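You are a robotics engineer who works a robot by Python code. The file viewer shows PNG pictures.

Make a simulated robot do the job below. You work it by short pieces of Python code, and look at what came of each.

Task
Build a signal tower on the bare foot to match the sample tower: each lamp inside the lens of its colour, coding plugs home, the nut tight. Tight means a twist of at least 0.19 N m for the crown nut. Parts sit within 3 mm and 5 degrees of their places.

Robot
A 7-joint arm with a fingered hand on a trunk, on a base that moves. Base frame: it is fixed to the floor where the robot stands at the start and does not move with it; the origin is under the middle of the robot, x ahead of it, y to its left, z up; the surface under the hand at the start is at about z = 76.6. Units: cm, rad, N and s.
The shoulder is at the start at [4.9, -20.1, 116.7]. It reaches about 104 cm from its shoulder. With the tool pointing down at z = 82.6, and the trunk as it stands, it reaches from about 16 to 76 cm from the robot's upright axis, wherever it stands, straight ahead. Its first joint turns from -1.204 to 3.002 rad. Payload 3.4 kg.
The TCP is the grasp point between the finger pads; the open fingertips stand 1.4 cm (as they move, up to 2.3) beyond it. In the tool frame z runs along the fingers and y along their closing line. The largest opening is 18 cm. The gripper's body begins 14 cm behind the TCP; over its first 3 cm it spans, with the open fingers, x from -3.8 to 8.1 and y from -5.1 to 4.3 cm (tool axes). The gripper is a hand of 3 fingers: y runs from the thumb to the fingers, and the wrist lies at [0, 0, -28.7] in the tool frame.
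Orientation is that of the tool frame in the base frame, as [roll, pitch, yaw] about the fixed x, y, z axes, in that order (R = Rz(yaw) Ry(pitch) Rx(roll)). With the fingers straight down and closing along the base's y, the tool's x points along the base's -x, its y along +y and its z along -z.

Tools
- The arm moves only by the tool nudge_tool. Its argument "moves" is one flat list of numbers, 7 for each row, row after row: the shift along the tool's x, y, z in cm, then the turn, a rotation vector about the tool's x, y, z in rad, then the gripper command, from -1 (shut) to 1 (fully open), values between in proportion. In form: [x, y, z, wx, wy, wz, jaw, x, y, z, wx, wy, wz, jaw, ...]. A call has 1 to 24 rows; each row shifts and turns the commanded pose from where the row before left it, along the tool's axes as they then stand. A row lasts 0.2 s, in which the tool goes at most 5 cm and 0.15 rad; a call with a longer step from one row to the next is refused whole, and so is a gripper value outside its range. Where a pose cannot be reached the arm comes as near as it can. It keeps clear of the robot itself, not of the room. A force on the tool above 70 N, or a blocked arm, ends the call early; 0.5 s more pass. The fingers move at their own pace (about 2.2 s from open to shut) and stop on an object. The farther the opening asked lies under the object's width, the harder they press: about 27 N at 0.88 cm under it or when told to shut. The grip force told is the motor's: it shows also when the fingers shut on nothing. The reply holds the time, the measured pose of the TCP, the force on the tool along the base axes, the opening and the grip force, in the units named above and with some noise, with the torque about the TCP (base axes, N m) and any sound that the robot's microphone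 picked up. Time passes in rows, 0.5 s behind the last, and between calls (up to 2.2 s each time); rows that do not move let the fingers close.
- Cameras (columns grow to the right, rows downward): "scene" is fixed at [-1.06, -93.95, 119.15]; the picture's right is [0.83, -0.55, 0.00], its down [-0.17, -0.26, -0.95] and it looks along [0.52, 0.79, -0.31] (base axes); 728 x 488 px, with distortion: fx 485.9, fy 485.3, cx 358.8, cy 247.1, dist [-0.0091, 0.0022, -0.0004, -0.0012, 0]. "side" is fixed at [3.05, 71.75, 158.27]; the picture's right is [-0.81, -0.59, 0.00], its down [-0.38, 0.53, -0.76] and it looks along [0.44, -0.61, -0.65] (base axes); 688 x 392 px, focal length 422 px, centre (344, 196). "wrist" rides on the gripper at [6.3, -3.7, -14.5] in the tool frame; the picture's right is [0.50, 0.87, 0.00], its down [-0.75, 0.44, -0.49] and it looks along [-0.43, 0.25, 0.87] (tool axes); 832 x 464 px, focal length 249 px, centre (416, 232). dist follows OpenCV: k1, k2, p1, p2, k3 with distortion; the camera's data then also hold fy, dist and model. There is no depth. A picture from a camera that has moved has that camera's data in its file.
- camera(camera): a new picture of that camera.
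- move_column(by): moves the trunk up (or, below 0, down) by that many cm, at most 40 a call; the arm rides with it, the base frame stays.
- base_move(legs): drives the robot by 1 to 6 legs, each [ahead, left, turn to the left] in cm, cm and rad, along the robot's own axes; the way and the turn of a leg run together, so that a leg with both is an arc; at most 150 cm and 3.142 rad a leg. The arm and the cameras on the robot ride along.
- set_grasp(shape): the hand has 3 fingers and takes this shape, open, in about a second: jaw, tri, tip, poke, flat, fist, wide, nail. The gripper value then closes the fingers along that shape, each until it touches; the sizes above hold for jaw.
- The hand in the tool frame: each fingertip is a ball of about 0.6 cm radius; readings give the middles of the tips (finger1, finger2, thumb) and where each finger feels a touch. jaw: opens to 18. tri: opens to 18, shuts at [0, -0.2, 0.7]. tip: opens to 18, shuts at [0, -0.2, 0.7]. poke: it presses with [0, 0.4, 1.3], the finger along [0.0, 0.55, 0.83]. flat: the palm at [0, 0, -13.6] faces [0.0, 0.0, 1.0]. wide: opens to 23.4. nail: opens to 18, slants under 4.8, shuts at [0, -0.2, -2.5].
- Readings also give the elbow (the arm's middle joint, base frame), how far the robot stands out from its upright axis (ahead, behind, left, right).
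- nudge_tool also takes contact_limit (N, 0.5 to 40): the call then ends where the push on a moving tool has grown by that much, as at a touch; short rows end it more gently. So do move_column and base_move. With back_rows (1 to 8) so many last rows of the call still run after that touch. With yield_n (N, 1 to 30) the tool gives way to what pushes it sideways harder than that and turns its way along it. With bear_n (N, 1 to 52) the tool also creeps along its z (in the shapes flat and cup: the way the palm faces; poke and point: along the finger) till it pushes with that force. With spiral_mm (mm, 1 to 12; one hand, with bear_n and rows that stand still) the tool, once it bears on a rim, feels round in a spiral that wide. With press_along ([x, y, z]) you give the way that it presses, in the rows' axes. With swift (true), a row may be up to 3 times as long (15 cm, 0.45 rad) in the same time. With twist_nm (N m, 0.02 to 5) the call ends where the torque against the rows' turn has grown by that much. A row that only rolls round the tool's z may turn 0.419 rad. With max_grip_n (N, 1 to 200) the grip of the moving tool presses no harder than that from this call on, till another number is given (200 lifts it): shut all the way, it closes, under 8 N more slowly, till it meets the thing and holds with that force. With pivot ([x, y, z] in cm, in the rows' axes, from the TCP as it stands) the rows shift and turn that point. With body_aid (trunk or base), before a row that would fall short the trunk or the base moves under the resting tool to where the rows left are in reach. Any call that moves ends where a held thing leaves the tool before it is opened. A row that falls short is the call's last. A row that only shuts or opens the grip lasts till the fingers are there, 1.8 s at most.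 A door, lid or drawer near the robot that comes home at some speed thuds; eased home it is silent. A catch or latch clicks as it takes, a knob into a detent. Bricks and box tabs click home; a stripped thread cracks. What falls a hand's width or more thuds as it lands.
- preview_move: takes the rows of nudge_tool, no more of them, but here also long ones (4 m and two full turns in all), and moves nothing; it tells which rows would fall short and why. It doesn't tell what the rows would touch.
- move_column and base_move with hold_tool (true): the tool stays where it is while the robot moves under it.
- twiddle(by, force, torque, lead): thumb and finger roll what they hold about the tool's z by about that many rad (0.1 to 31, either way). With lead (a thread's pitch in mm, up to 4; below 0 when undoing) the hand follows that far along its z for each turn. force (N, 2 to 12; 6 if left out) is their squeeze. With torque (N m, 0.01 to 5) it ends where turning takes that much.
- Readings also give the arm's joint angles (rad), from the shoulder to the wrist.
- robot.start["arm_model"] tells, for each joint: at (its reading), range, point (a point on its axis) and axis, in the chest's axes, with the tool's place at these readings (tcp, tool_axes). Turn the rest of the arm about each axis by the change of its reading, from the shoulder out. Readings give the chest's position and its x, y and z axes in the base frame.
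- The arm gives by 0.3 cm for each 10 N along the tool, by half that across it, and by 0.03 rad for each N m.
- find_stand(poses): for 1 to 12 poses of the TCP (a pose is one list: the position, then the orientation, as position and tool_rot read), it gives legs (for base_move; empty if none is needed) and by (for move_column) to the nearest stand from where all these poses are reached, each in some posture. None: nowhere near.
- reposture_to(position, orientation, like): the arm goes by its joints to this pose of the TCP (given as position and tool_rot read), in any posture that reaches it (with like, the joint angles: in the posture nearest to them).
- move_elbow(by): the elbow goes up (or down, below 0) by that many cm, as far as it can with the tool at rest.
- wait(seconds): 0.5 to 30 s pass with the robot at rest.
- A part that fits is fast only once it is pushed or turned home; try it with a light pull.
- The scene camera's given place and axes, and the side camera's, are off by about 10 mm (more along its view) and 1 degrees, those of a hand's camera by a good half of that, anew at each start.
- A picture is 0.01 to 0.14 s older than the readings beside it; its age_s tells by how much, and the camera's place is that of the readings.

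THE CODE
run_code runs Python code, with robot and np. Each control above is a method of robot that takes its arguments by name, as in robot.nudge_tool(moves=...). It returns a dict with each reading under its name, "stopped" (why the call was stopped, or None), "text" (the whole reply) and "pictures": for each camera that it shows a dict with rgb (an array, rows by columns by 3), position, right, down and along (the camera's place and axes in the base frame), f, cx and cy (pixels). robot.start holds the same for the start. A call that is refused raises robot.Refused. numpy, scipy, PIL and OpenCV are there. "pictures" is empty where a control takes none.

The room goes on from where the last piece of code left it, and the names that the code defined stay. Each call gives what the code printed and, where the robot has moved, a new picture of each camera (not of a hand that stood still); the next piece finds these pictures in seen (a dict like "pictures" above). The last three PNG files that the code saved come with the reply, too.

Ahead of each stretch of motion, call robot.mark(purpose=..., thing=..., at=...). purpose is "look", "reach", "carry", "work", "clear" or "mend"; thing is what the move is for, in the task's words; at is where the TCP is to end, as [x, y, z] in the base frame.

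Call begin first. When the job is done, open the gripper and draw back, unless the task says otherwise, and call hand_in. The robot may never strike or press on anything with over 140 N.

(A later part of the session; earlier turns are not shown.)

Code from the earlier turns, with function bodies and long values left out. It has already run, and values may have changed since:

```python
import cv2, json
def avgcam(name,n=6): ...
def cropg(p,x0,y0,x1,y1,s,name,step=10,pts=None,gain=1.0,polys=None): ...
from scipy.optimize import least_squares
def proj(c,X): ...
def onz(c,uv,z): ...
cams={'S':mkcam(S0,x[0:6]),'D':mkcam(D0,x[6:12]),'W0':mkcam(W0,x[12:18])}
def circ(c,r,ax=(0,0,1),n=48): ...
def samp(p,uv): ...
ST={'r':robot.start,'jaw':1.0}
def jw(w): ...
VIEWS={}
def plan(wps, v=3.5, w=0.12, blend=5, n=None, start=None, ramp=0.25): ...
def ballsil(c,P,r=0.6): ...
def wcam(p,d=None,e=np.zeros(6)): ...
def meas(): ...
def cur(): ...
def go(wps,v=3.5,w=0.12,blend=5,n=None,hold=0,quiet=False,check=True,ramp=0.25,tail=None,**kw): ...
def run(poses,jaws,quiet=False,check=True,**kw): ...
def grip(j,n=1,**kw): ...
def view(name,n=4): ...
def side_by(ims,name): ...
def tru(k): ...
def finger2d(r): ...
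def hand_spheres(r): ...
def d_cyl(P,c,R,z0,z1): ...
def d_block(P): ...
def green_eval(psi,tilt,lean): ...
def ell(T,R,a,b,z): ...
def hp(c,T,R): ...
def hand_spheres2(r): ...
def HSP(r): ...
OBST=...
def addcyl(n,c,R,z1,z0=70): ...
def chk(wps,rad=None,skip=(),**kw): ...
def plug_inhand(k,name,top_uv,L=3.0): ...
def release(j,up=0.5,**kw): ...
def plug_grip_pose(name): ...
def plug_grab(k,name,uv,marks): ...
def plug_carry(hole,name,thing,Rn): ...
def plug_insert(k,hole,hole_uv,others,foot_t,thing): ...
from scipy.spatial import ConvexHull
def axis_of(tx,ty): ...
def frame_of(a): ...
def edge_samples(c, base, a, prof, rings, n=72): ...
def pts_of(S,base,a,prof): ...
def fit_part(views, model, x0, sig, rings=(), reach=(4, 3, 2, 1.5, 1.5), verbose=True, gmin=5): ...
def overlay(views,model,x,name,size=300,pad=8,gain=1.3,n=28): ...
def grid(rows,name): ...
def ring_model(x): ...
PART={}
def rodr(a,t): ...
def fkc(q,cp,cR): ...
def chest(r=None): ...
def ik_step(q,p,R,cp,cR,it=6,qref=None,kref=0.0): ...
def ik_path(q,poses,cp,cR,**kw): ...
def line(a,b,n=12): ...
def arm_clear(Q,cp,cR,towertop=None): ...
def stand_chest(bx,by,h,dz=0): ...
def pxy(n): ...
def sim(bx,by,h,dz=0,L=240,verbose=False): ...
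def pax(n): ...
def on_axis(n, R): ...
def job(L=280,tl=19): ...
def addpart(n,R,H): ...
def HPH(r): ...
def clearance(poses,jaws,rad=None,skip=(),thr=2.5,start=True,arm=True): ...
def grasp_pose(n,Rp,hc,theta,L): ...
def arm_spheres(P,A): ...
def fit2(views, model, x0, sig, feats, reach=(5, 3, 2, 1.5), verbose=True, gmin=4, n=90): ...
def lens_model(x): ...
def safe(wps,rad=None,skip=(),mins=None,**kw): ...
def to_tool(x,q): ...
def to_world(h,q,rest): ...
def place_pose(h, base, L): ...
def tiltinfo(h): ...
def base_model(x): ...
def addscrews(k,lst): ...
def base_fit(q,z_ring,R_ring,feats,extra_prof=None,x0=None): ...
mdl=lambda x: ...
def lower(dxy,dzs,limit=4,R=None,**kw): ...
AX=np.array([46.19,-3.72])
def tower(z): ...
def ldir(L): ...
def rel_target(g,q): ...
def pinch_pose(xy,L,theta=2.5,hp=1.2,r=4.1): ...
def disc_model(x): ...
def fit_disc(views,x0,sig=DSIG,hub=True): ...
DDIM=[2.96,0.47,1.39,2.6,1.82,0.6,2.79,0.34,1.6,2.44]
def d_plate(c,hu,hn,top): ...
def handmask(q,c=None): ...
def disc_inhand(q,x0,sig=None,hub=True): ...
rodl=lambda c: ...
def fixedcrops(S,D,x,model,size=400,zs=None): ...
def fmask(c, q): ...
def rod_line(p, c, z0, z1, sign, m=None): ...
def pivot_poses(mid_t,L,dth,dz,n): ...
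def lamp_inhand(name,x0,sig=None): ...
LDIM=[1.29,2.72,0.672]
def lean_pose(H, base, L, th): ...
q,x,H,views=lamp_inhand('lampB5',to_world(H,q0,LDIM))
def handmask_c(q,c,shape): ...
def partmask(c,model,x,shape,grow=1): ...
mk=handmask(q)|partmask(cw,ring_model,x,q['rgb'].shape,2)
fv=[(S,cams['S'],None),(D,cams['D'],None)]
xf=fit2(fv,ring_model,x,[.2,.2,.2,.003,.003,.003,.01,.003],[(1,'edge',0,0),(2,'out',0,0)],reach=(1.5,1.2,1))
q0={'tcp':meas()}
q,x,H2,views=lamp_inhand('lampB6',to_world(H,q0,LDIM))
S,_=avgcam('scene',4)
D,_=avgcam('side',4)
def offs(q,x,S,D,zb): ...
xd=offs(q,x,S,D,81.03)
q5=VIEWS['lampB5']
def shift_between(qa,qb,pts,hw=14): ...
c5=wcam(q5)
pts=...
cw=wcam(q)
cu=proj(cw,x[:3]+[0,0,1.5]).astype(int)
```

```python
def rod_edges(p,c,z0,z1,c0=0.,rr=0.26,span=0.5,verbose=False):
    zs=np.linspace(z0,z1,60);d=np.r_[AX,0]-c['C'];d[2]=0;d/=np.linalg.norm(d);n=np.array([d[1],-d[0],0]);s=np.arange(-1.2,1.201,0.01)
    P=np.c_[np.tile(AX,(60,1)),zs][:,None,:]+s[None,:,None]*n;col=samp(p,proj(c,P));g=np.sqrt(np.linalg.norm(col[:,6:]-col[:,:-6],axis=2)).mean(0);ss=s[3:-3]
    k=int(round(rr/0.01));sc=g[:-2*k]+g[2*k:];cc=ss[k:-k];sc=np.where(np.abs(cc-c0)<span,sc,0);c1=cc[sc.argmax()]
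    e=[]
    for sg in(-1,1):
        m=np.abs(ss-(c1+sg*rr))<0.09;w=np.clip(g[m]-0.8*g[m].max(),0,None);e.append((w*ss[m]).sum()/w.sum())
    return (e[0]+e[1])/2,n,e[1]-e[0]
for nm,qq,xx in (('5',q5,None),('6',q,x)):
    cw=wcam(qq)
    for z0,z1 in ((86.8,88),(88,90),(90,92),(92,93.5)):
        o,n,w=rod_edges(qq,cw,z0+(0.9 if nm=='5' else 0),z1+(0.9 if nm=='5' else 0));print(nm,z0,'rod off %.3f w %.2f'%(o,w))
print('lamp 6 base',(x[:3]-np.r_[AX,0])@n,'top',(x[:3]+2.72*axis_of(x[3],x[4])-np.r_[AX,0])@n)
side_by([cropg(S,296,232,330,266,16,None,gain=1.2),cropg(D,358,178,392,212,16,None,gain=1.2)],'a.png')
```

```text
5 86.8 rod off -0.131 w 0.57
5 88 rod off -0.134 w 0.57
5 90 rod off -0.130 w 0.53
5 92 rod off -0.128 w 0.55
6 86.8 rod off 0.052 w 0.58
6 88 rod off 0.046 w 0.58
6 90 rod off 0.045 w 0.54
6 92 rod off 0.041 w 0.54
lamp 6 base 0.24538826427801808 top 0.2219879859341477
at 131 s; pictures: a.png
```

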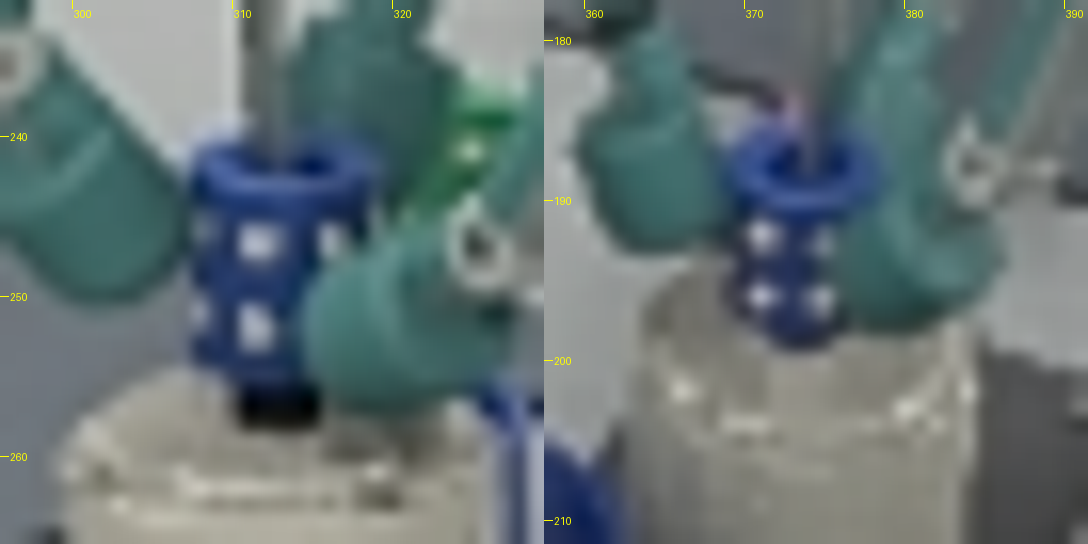

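```python
r=lower(np.array([-0.15,-0.08]),[-0.05,-0.05,0.15,0.35,0.55,0.75,0.95,1.15,1.3],limit=3)
q0={'tcp':meas()};print('base',q0['tcp'][0]+q0['tcp'][1]@H2[0])
q,x,H2,views=lamp_inhand('lampB7',to_world(H2,q0,LDIM))
S,_=avgcam('scene',4);D,_=avgcam('side',4)
o,n,w=rod_edges(q,wcam(q),87,91);print('lamp-rod along',n,(x[:3]-np.r_[AX,0])@n-o)
grid([overlay(views,ring_model,x,None,size=400,pad=25)+[cropg(S,296,232,330,266,12,None,gain=1.2),cropg(D,358,178,392,212,12,None,gain=1.2)]],'a.png')
```

```text
clock: 133.0 | position: [46.1, -4.11, 85.36] | tool_rot: [-2.97, 0.285, -0.846] | contact_force: [0.1, 0.4, 1.6] | torque: [-0.01, -0.02, 0.06] | grip_width: 2.67 | grip_force: 4.9 | fingertips: [[1.53, 0.78, 0.64], [-1.37, 0.79, 0.82], [0.09, -1.87, 0.62]] | touch: [[1.15, 0.63, 0.62], [-1.1, 0.58, 0.63], [0.01, -1.48, 0.54]] | joint angles: [1.497, 1.684, -1.761, 1.943, -1.349, 1.162, -0.239] | heard: snap | stopped in row 9: the force on the tool changed by as much as was asked; the commanded pose now lies on the row's line, as far along as the tool got | STOP: stopped in row 9: the force on the tool changed by as much as was asked; the commanded pose now lies on the row's line, as far along as the tool got
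rows 9 meas-goal [ 0.012 -0.088  0.487] [ 0.04 -0.17 -0.04] cmd-goal [ 0.028 -0.032  0.506] [ 0.06  0.04 -0.14]
base [46.052 -3.744 82.955]
fit [46.13  -3.755 82.95   0.004 -0.016  1.287  2.724  0.689] sd [0.034 0.037 0.062 0.006 0.006 0.005 0.018 0.007] n 156 rms 0.62
centre [-0.034 -0.126  0.7  ] h 1.7783114814872738 tilt 18.1 toward tool angle 30, base [0.44 0.15 2.39]
lamp-rod along [0.679 0.735 0.   ] 0.06775511614798778
at 133 s; pictures: scene, wrist, side, a.png
```

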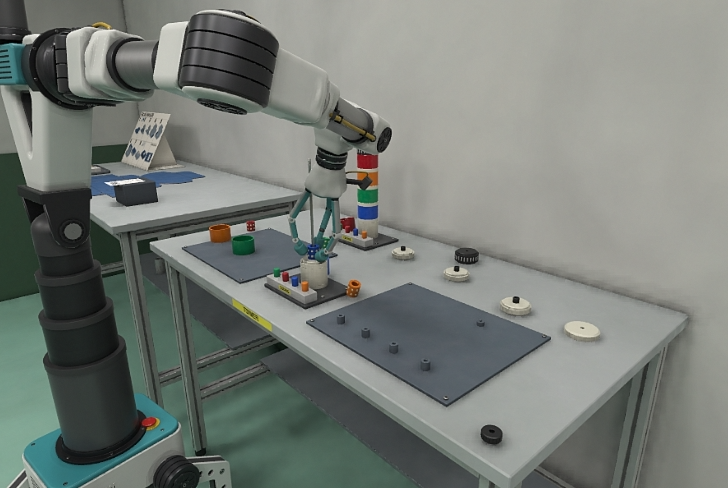

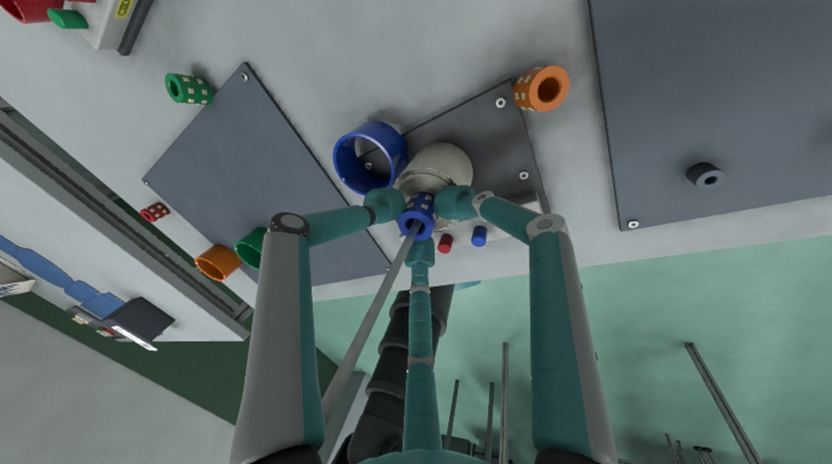

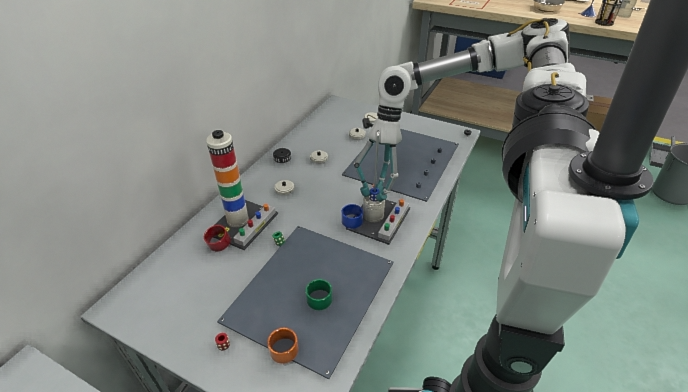

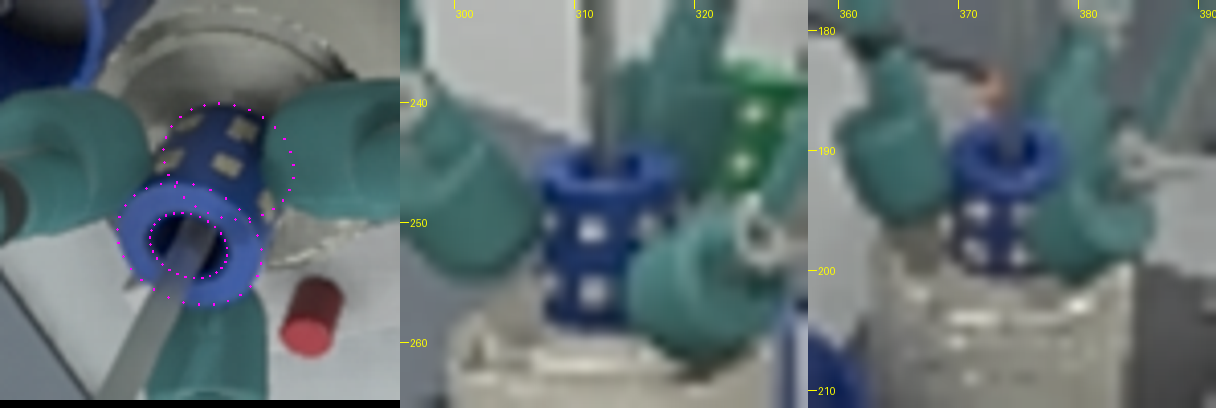

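```python
addcyl('lamp',AX,1.27,85.6)
pc,Rc=cur();j0=ST['jaw'];ST['jaw']=jw(3.6)
for L in (290,297,305):
    g,Rg=grasp_pose('lensB',2.92,2.65,20,L);pre=g+[0,0,4.3]
    wps=[(pc+[0,-0.2,2.8],None,None),(pc+ldir(300)*4.5+[0,0,3.2],None,None),([55,-3.5,88],None,jw(4.5)),([53,2.6,86.0],Rg,jw(7.6)),(pre,Rg,jw(7.6))]
    print(L,g);chk(wps,v=3,blend=2.5)
    chk(wps+[(g,None,None)],v=3,blend=1)
ST['jaw']=j0
```

```text
290 [49.999  1.428 79.993]
clear 10 {'rod': (0.48, 6, 11), 'lensB': (1.58, 10, 0), 'tower': (0.45, 0, 0), 'lamp': (0.42, 1, 2), 'arm': {'rod': (6.5, 9), 'sample': (27.1, 7)}, 'ik': (0.0, 'J4', 0.57)}
clear 13 {'rod': (0.58, 0, 20), 'table': (1.21, 13, 0), 'lensB': (0.87, 11, 0), 'tower': (0.45, 0, 0), 'foot': (0.41, 13, 0), 'lamp': (0.42, 1, 2), 'arm': {'rod': (4.2, 12), 'sample': (26.7, 8)}, 'ik': (0.0, 'J4', 0.57)}
297 [50.035  1.447 79.992]
clear 11 {'rod': (0.43, 6, 11), 'lensB': (1.57, 11, 0), 'tower': (0.45, 0, 0), 'lamp': (0.42, 1, 2), 'arm': {'rod': (7.2, 10), 'sample': (26.1, 8)}, 'ik': (0.0, 'J4', 0.57)}
clear 14 {'rod': (0.58, 0, 20), 'table': (1.2, 14, 0), 'lensB': (0.87, 12, 0), 'tower': (0.45, 0, 0), 'foot': (0.43, 14, 0), 'lamp': (0.42, 1, 2), 'arm': {'rod': (5.0, 13), 'sample': (26.0, 9)}, 'ik': (0.0, 'J4', 0.57)}
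305 [50.073  1.475 79.99 ]
clear 13 {'rod': (0.53, 6, 11), 'lensB': (1.55, 13, 0), 'tower': (0.45, 0, 0), 'lamp': (0.42, 1, 2), 'arm': {'rod': (7.9, 12), 'sample': (24.9, 9)}, 'ik': (0.0, 'J4', 0.57)}
clear 15 {'rod': (0.58, 0, 20), 'table': (1.18, 15, 0), 'lensB': (0.86, 13, 0), 'tower': (0.45, 0, 0), 'foot': (0.66, 15, 0), 'lamp': (0.42, 1, 2), 'arm': {'rod': (6.0, 14), 'sample': (24.8, 10)}, 'ik': (0.0, 'J4', 0.57)}
at 133 s; pictures: none, as the robot has not moved
```

```python
L=297;g,Rg=grasp_pose('lensB',2.92,2.65,20.5,L);pre=g+[0,0,4.3]
pc,Rc=cur()
def mkw(pc): return [(pc+[0,-0.2,2.8],None,None),(pc+ldir(295)*5+[0,0,3.2],None,None),([56.5,-4.5,88],None,jw(4.0)),([54,3.4,86.0],Rg,jw(7.0)),(pre,Rg,jw(7.6))]
j0=ST['jaw'];ST['jaw']=jw(3.6);c=safe(mkw(pc),v=2.8,blend=2.5);ST['jaw']=j0
robot.mark(purpose='clear',thing='blue lamp',at=[float(v) for v in pc+ldir(295)*5+[0,0,3.2]])
r=grip(jw(3.6));pc,Rc=cur()
robot.mark(purpose='reach',thing='blue lens',at=[float(v) for v in g])
r=go(mkw(pc),v=2.8,blend=2.5)
q=view('lensB1');views=[(q,wcam(q),handmask(q))]
x=fit2(views,lens_model,np.r_[PART['lensB'][:2],76.75,0,0,2.92,3.8,2.62],[.3,.3,.1,.02,.02,.03,.1,.03],[(1,'edge',0,0),(2,'edge',0,0),(0,'edge',1,0),('sil',0,1),(4,'edge',-1,0)])
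overlay(views,lens_model,x,'a.png',size=700,pad=15,n=40)
```

```text
clear 13 {'rod': (0.58, 0, 20), 'lensB': (1.53, 13, 0), 'tower': (0.45, 0, 0), 'lamp': (0.42, 1, 2), 'arm': {'rod': (7.3, 12), 'sample': (24.9, 9)}, 'ik': (0.0, 'J4', 0.57)}
clock: 134.3 | position: [45.98, -4.12, 85.33] | tool_rot: [-2.97, 0.285, -0.846] | contact_force: [-0.4, -0.2, 0.6] | mean force: [0.07, 0.51, 0.73] | torque: [-0.02, 0.04, 0.0] | grip_width: 3.52 | grip_force: 0.0 | fingertips: [[2.06, 1.2, 0.66], [-2.09, 1.18, 0.64], [-0.01, -2.36, 0.84]] | joint angles: [1.497, 1.688, -1.761, 1.946, -1.349, 1.161, -0.241] | STOP: None
rows 1 meas-goal [-0.136 -0.066 -0.049] [-0.03 -0.21  0.1 ] cmd-goal [-0.006  0.023 -0.036] [-0.08  0.   -0.03]
clock: 137.3 | position: [50.11, 1.5, 84.33] | tool_rot: [-2.979, 0.335, -0.556] | contact_force: [-0.8, 0.8, 0.7] | torque: [-0.02, 0.0, 0.01] | grip_width: 7.43 | grip_force: 0.1 | fingertips: [[3.82, 2.13, 0.72], [-3.78, 2.21, 0.64], [-0.02, -4.42, 0.82]] | joint angles: [1.466, 1.422, -1.738, 1.752, -1.269, 1.246, -0.459] | STOP: None
rows 13 meas-goal [0.07  0.063 0.04 ] [-0.05  0.11 -0.1 ] cmd-goal [-0.01  -0.011  0.021] [-0.04  0.   -0.04]
fit [49.674  1.779 76.805 -0.002  0.006  2.95   3.649  2.639] sd [0.046 0.023 0.083 0.003 0.003 0.013 0.028 0.012] n 285 rms 0.56
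at 137 s; pictures: scene, wrist, side, a.png
```

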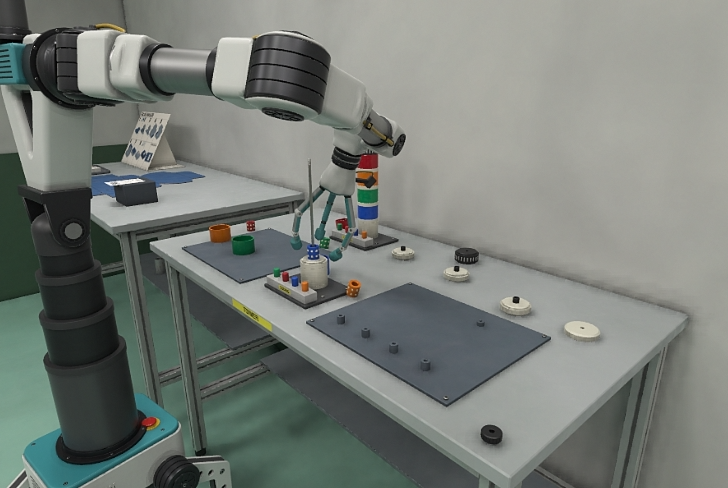

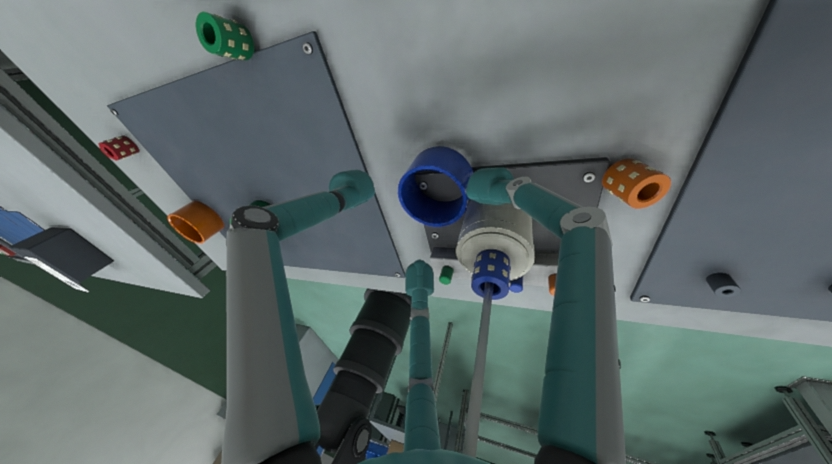

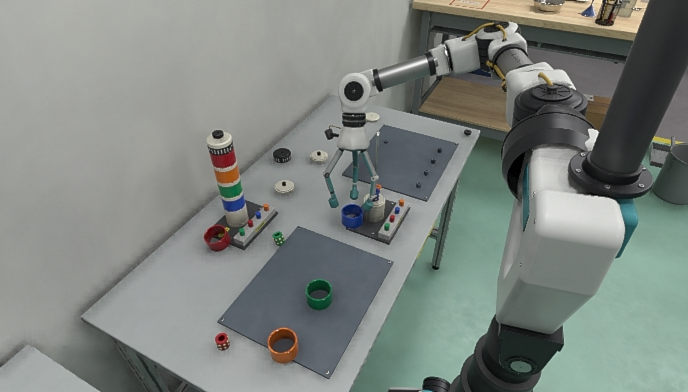

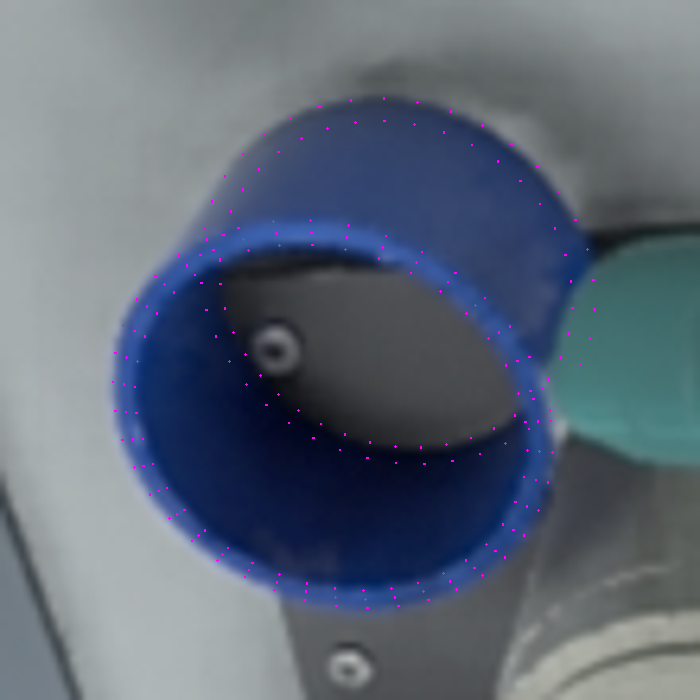

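```python
PART['lensB'][:5]=[x[0],x[1],76.75,0,0];addpart('lensB',2.92,3.8)
g,Rg=grasp_pose('lensB',2.92,2.6,20.5,L);gt=rel_target(g,q);gt[2]=g[2]
wps=[(gt+[0,0,2.5],Rg,None),(gt,Rg,None)]
safe(wps,v=1.5,blend=1)
r=go(wps,v=1.5,blend=1)
LENSF=[(1,'edge',0,0),(2,'edge',0,0),(0,'edge',1,0),('sil',0,1),(4,'edge',-1,0)]
def lens_inhand(name,x0,sig=None,feats=None):
    q=view(name);views=[(q,wcam(q),handmask(q))]
    x=fit2(views,lens_model,x0,sig or [.3,.3,.2,.06,.06,.01,.05,.02],feats or LENSF)
    H=to_tool(x,q);ctr=H[0]+H[1]*(0.7-H[0][2])/H[1][2];print('centre',ctr,'h',(0.7-H[0][2])/H[1][2],tiltinfo(H))
    return q,x,H,views,ctr
q,x,H,views,ctr=lens_inhand('lensB2',np.r_[x[:5],2.93,3.72,2.63],[.3,.3,.1,.02,.02,.02,.1,.03])
overlay(views,lens_model,x,'a.png',size=700,pad=15,n=40)
```

```text
clear 4 {'rod': (0.69, 3, 11), 'table': (1.23, 4, 0), 'lensB': (0.78, 4, 2), 'tower': (1.16, 4, 11), 'foot': (0.43, 4, 0), 'lamp': (2.25, 4, 11), 'arm': {'rod': (4.2, 3), 'sample': (27.8, 0)}, 'ik': (0.0, 'J4', 0.75)}
clock: 138.7 | position: [49.72, 1.26, 80.02] | tool_rot: [-2.958, 0.309, -0.544] | contact_force: [0.5, -0.2, 0.0] | torque: [0.01, -0.01, 0.01] | grip_width: 7.43 | grip_force: 0.2 | fingertips: [[3.82, 2.13, 0.72], [-3.78, 2.21, 0.64], [-0.02, -4.42, 0.82]] | joint angles: [1.391, 1.414, -1.763, 1.744, -1.302, 1.127, -0.501] | STOP: None
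rows 4 meas-goal [-0.055 -0.149  0.009] [-0.03  0.08  0.2 ] cmd-goal [ 0.009 -0.012 -0.008] [-0.04 -0.04  0.04]
fit [49.629  1.7   76.846 -0.001  0.008  2.941  3.645  2.636] sd [0.044 0.023 0.069 0.002 0.002 0.013 0.022 0.012] n 310 rms 0.68
centre [-0.128 -0.22   0.7  ] h 2.5953443026222196 tilt 20.9 toward tool angle 30, base [0.67 0.25 3.12]
at 139 s; pictures: scene, wrist, side, a.png
```

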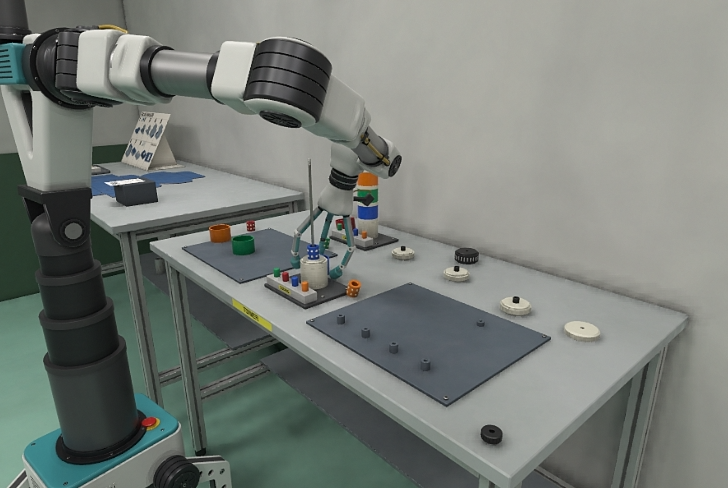

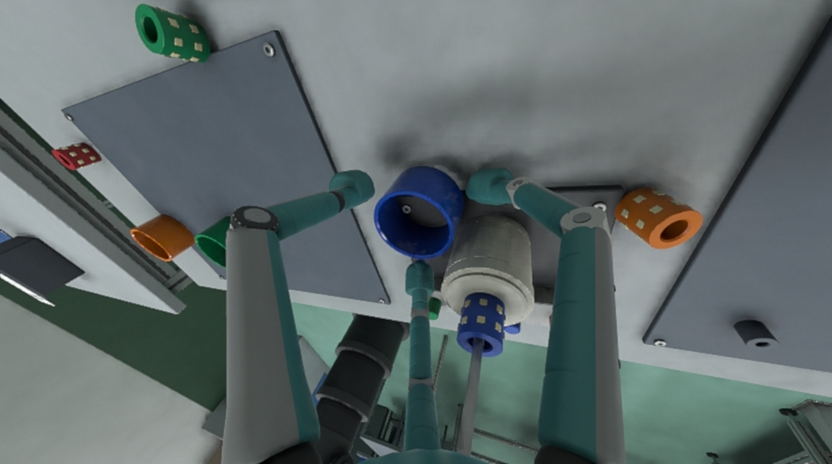

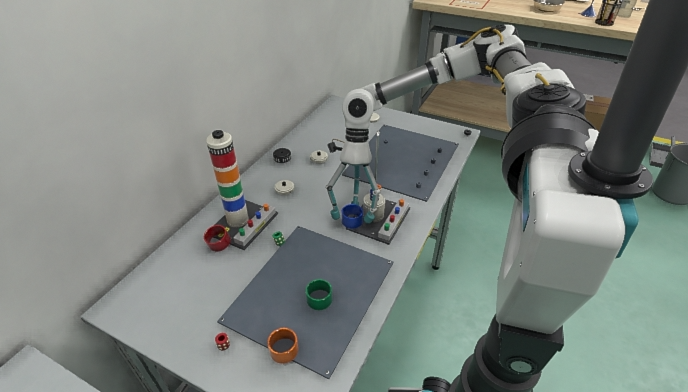

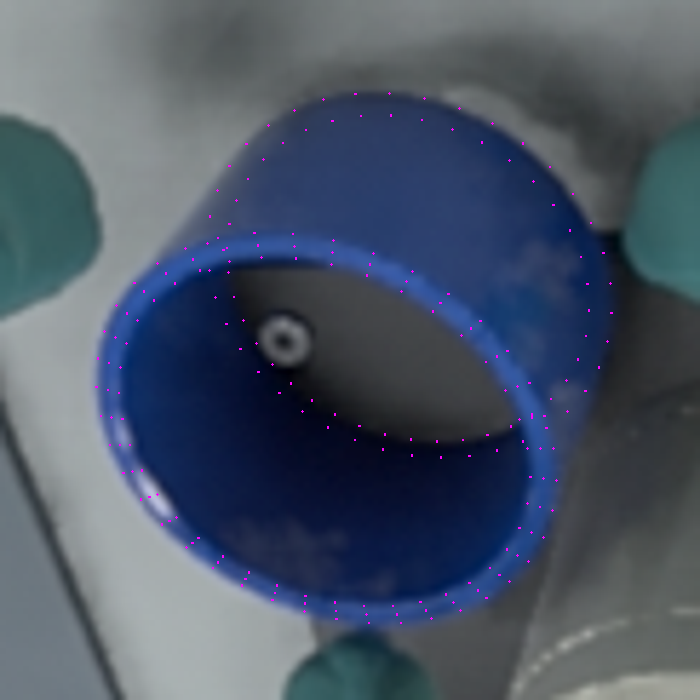

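```python
pc,Rc=cur();d=Rc@(ctr-np.array([-0.1,-0.03,0.7]));d[2]=0;d*=0.8
r=run([(pc+d,Rc),(pc+d,Rc)],[ST['jaw'],-1],check=False,max_grip_n=7)
LNDIM=[2.94,3.66,2.635]
q,x,H,views,ctr=lens_inhand('lensB3',np.r_[x[:5],LNDIM])
overlay(views,lens_model,x,'a.png',size=600,pad=15,n=40)
OBST.pop('lensB',None)
pc,Rc=cur();Lp=290
p1,R1=place_pose(H,[*AX,105.8],Lp)
wps=[(pc+[0.5,0.8,4],None,None),(pc+[1.2,1.8,29.5],None,None),(p1+[0,0,1.2],R1,None),(p1,R1,None)]
chk(wps,rad=3.5,v=4,blend=2)
```

```text
clock: 140.0 | position: [49.83, 1.45, 80.04] | tool_rot: [-2.958, 0.309, -0.544] | contact_force: [0.9, -0.4, -0.3] | torque: [-0.03, -0.01, -0.02] | grip_width: 5.57 | grip_force: 7.2 | fingertips: [[2.99, 1.85, 0.69], [-3.13, 1.83, 0.74], [0.03, -3.2, 0.71]] | touch: [[2.67, 1.59, 0.91], [-2.71, 1.62, 0.58], [0.05, -2.77, 0.62]] | joint angles: [1.391, 1.408, -1.761, 1.744, -1.304, 1.129, -0.494] | STOP: None
rows 2 meas-goal [-0.02  -0.081  0.037] [0.01 0.11 0.17] cmd-goal [0.001 0.015 0.003] [0.11 0.01 0.05]
fit [49.469  1.721 76.922  0.001 -0.025  2.942  3.63   2.636] sd [0.035 0.018 0.055 0.003 0.002 0.009 0.023 0.009] n 263 rms 0.63
centre [-0.208  0.137  0.7  ] h 2.5024933163703933 tilt 19.2 toward tool angle 28, base [0.52 0.52 3.06]
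clear 13 {'rod': (0.91, 0, 11), 'table': (1.57, 0, 0), 'tower': (1.06, 0, 11), 'foot': (0.77, 0, 0), 'lamp': (2.09, 0, 11), 'arm': {'rod': (4.6, 0), 'sample': (27.3, 1)}, 'ik': (0.0, 'J6', 0.19)}
at 140 s; pictures: scene, wrist, side, a.png
```

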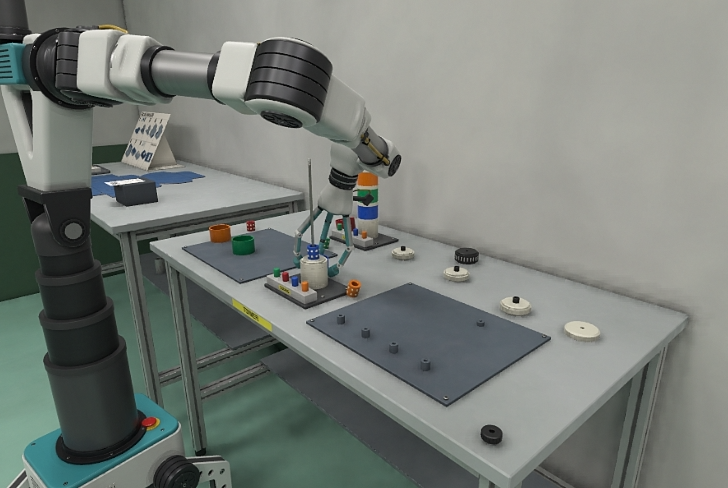

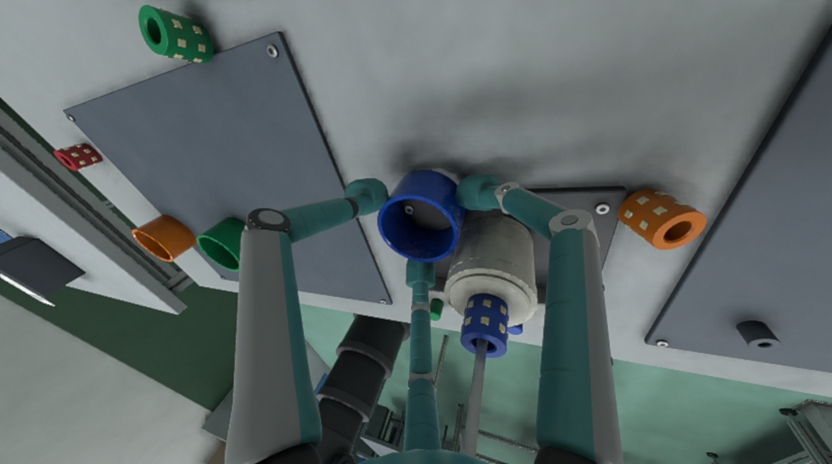

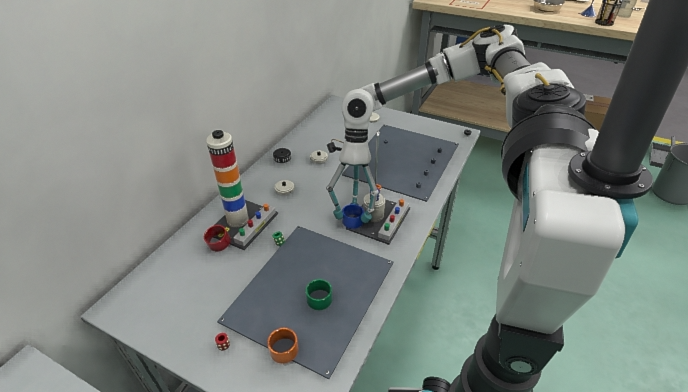

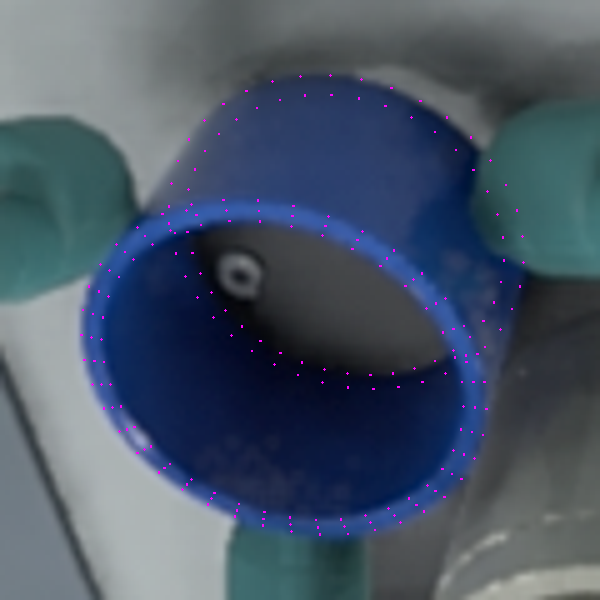

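```python
def held_clear(wps,H,prof,names=('rod','sample','tower','lamp'),**kw):
    poses,jaws,st=plan(wps,**kw);seq=[st]+poses;P=np.concatenate([circ(H[0]+h*H[1],r_,H[1],36) for r_,h in prof]);best={}
    for i in range(1,len(seq)):
        for t in (0.25,0.5,0.75,1):
            p=seq[i-1][0]+(seq[i][0]-seq[i-1][0])*t;R=seq[i][1] if t>0.5 else seq[i-1][1];W=p+P@R.T
            for n in names:
                if n in OBST:
                    d=OBST[n](W).min()
                    if n not in best or d<best[n][0]: best[n]=(round(float(d),2),i)
    print('held',best);return best
LPROF=[(2.94,0),(2.62,0),(2.94,1.8),(2.94,3.7),(2.62,3.7)]
pc,Rc=cur();Lp=290
p1,R1=lean_pose(H,[*(AX+0.3*ldir(Lp)[:2]),106.0],Lp,19.3);p2,_=lean_pose(H,[*(AX+0.2*ldir(Lp)[:2]),84.2],Lp,19.3)
wps=[(pc+[0.5,0.8,4],None,None),(pc+[1.0,1.5,30.2],None,None),(p1+[0,0,1.2],R1,None),(p2,R1,None)]
safe(wps,rad=3.5,v=3.5,blend=2);b=held_clear(wps,H,LPROF,v=3.5,blend=2)
assert b['rod'][0]>0.8 and b['lamp'][0]>0.6
robot.mark(purpose='carry',thing='blue lens',at=[float(v) for v in p2-[0,0,1.7]])
# stop once the lens is over the rod, to see that it has not slipped
poses,jaws,_=plan(wps,v=3.5,blend=2);print([round(p[0][2],1) for p in poses])
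```

```text
clear 23 {'rod': (0.91, 0, 11), 'table': (1.57, 0, 0), 'tower': (1.06, 0, 11), 'foot': (0.77, 0, 0), 'lamp': (1.75, 23, 0), 'arm': {'rod': (4.5, 0), 'sample': (27.3, 2)}, 'ik': (0.0, 'J6', 0.19)}
held {'rod': (2.04, 15), 'sample': (24.67, 11), 'tower': (0.5, 1), 'lamp': (1.14, 21)}
[np.float64(80.3), np.float64(81.2), np.float64(82.7), np.float64(84.8), np.float64(87.5), np.float64(90.8), np.float64(94.3), np.float64(97.8), np.float64(101.3), np.float64(104.8), np.float64(108.3), np.float64(110.2), np.float64(110.3), np.float64(108.7), np.float64(105.2), np.float64(101.7), np.float64(98.2), np.float64(94.9), np.float64(92.2), np.float64(90.1), np.float64(88.5), np.float64(87.6), np.float64(87.3)]
at 140 s; pictures: none, as the robot has not moved
```

```python
r=go(wps,v=3.5,blend=2)
q,x,H,views,ctr=lens_inhand('lensB4',to_world(H,{'tcp':meas()},LNDIM))
S,_=avgcam('scene',4);D,_=avgcam('side',4)
o,n,w=rod_edges(q,wcam(q),89,93);print('rod off',o,'lens-rod along',n,(x[:3]-np.r_[AX,0])@n-o)
fv=[(S,cams['S'],None),(D,cams['D'],None)]
grid([overlay(views,lens_model,x,None,size=420,pad=25)+overlay(fv,lens_model,x,None,size=420,pad=12,n=16)],'a.png')
```

```text
clock: 145.0 | position: [46.6, -4.13, 87.5] | tool_rot: [-2.98, 0.297, -0.673] | contact_force: [0.6, -1.3, -0.9] | torque: [-0.01, 0.01, -0.01] | grip_width: 5.62 | grip_force: 7.0 | fingertips: [[2.99, 1.85, 0.69], [-3.05, 1.77, 0.71], [0.03, -3.2, 0.71]] | touch: [[2.59, 1.67, 0.8], [-2.69, 1.61, 0.6], [0.01, -2.78, 0.62]] | joint angles: [1.398, 1.642, -1.587, 1.894, -1.295, 1.293, -0.4] | STOP: None
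rows 23 meas-goal [0.009 0.017 0.176] [-0.02  0.06  0.06] cmd-goal [ 0.037 -0.006  0.01 ] [ 0.   -0.   -0.01]
fit [46.271 -3.838 84.381 -0.003 -0.014  2.938  3.613  2.654] sd [0.034 0.021 0.056 0.003 0.002 0.009 0.024 0.009] n 262 rms 0.79
centre [-0.226  0.123  0.7  ] h 2.506196895414485 tilt 18.6 toward tool angle 26, base [0.49 0.48 3.07]
rod off -0.11389784456145771 lens-rod along [0.516 0.857 0.   ] 0.054991104589702536
at 145 s; pictures: scene, wrist, side, a.png
```

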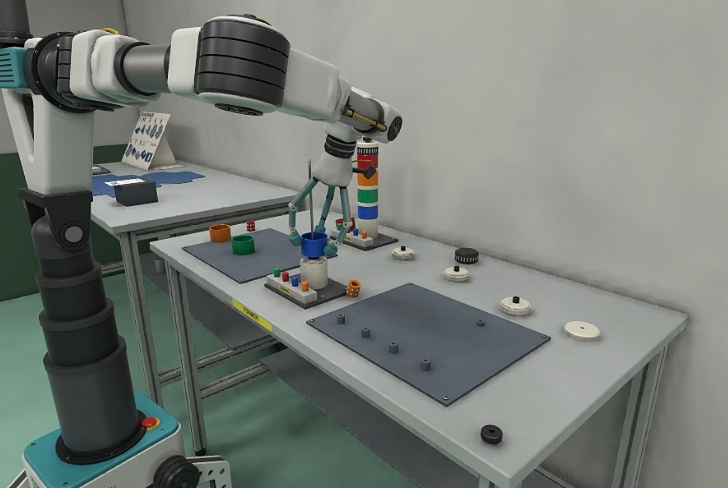

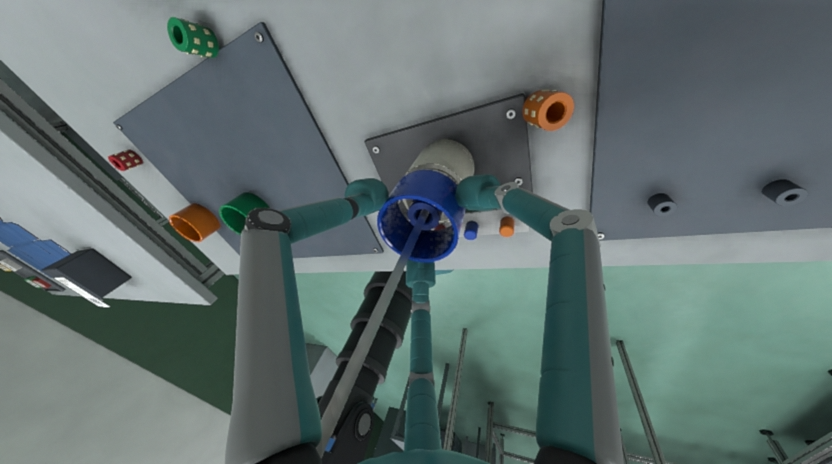

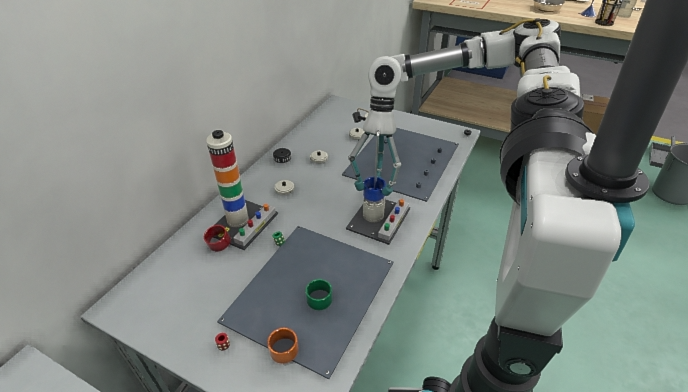

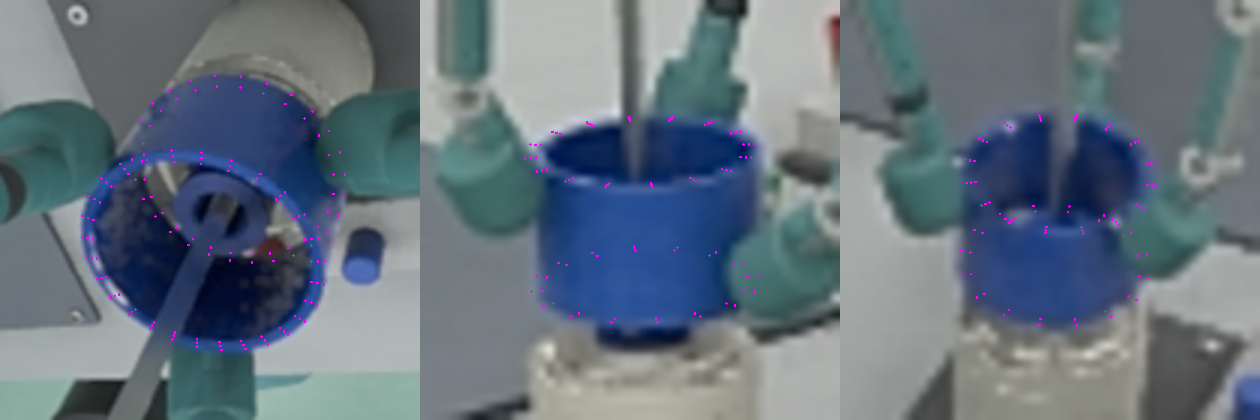

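```python
def fvm(q,S,D): return [(S,cams['S'],handmask_c(q,cams['S'],S['rgb'].shape)),(D,cams['D'],handmask_c(q,cams['D'],D['rgb'].shape))]
fv=fvm(q,S,D)
xl=fit2(fv,lens_model,x,[.3,.3,.2,.003,.003,.03,.05,.01],[(1,'edge',-1,0),(0,'edge',1,0),('sil',0,1)],reach=(2,1.5,1.2))
xt=fit2(fv,lens_model,np.r_[AX,77.55,0,0,2.92,4.7,2.62],[.3,.3,.001,.001,.001,.05,.001,.001],[('sil',0,1)],reach=(2,1.5,1.2))
print('lens-tube',xl[:2]-xt[:2])
grid([overlay(fv,lens_model,xl,None,size=420,pad=12,n=24)+overlay(fv,lens_model,xt,None,size=420,pad=12,n=24)],'a.png')
```

```text
fit [46.473 -3.816 84.202 -0.003 -0.014  2.91   3.632  2.654] sd [0.042 0.053 0.032 0.003 0.003 0.022 0.039 0.01 ] n 137 rms 0.39
fit [46.197 -3.745 77.55  -0.    -0.     2.969  4.7    2.62 ] sd [0.029 0.054 0.001 0.001 0.001 0.021 0.001 0.001] n 50 rms 0.51
lens-tube [ 0.276 -0.071]
at 145 s; pictures: a.png
```

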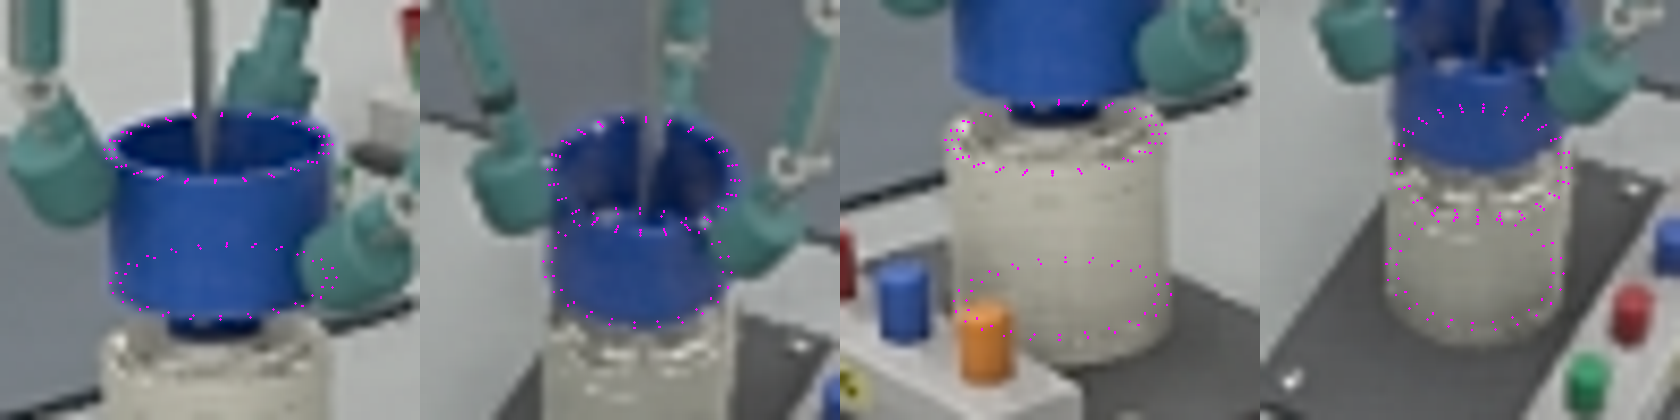

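```python
pc,Rc=cur();dxy=np.array([-0.26,0.08])
print(clearance([(pc+[*dxy,-0.6],Rc),(pc+[*dxy,-1.9],Rc)],[-1,-1],rad=3.5))
z0=pc[2]
r=lower(dxy,[0.5,0.9,1.2,1.45,1.65,1.85,2.05,2.2],limit=3.5)
print('went down',z0-cur()[0][2])
q,x,H,views,ctr=lens_inhand('lensB5',to_world(H,{'tcp':meas()},LNDIM))
S,_=avgcam('scene',4);D,_=avgcam('side',4);fv=fvm(q,S,D)
xl=fit2(fv,lens_model,x,[.3,.3,.2,.02,.02,.03,.05,.01],[(1,'edge',-1,0),(0,'edge',1,0),('sil',0,1)],reach=(2,1.5,1.2))
grid([overlay(views,lens_model,x,None,size=420,pad=25)+overlay(fv,lens_model,xl,None,size=420,pad=12,n=4)],'a.png')
```

```text
{'rod': (0.79, 2, 20), 'tower': (0.32, 2, 0), 'lamp': (1.47, 2, 1), 'arm': {'rod': (7.9, 1), 'sample': (35.1, 1)}, 'ik': (0.0, 'J4', 0.62)}
clock: 147.1 | position: [46.33, -4.01, 85.63] | tool_rot: [-2.981, 0.295, -0.674] | contact_force: [-0.5, -0.3, 3.0] | torque: [-0.01, -0.02, -0.01] | grip_width: 5.53 | grip_force: 6.8 | fingertips: [[2.95, 1.8, 0.63], [-3.08, 1.71, 0.72], [0.03, -3.2, 0.71]] | touch: [[2.6, 1.61, 0.81], [-2.66, 1.57, 0.65], [-0.03, -2.92, 0.73]] | joint angles: [1.368, 1.637, -1.604, 1.892, -1.306, 1.248, -0.41] | stopped in row 8: the force on the tool changed by as much as was asked; the commanded pose now lies on the row's line, as far along as the tool got | STOP: stopped in row 8: the force on the tool changed by as much as was asked; the commanded pose now lies on the row's line, as far along as the tool got
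rows 8 meas-goal [-0.038  0.064  0.496] [-0.13  0.01  0.03] cmd-goal [-0.012 -0.015  0.523] [-0.01  0.03 -0.1 ]
went down 1.6771575864476205
fit [46.057 -3.765 82.538 -0.016  0.007  2.938  3.651  2.649] sd [0.034 0.021 0.057 0.003 0.003 0.009 0.025 0.009] n 261 rms 0.83
centre [-0.212  0.104  0.7  ] h 2.477130176153455 tilt 19.9 toward tool angle 26, base [0.55 0.47 3.03]
fit [46.163 -3.8   82.57  -0.009 -0.006  2.895  3.621  2.649] sd [0.049 0.063 0.034 0.016 0.014 0.023 0.042 0.01 ] n 134 rms 0.35
at 147 s; pictures: scene, wrist, side, a.png
```

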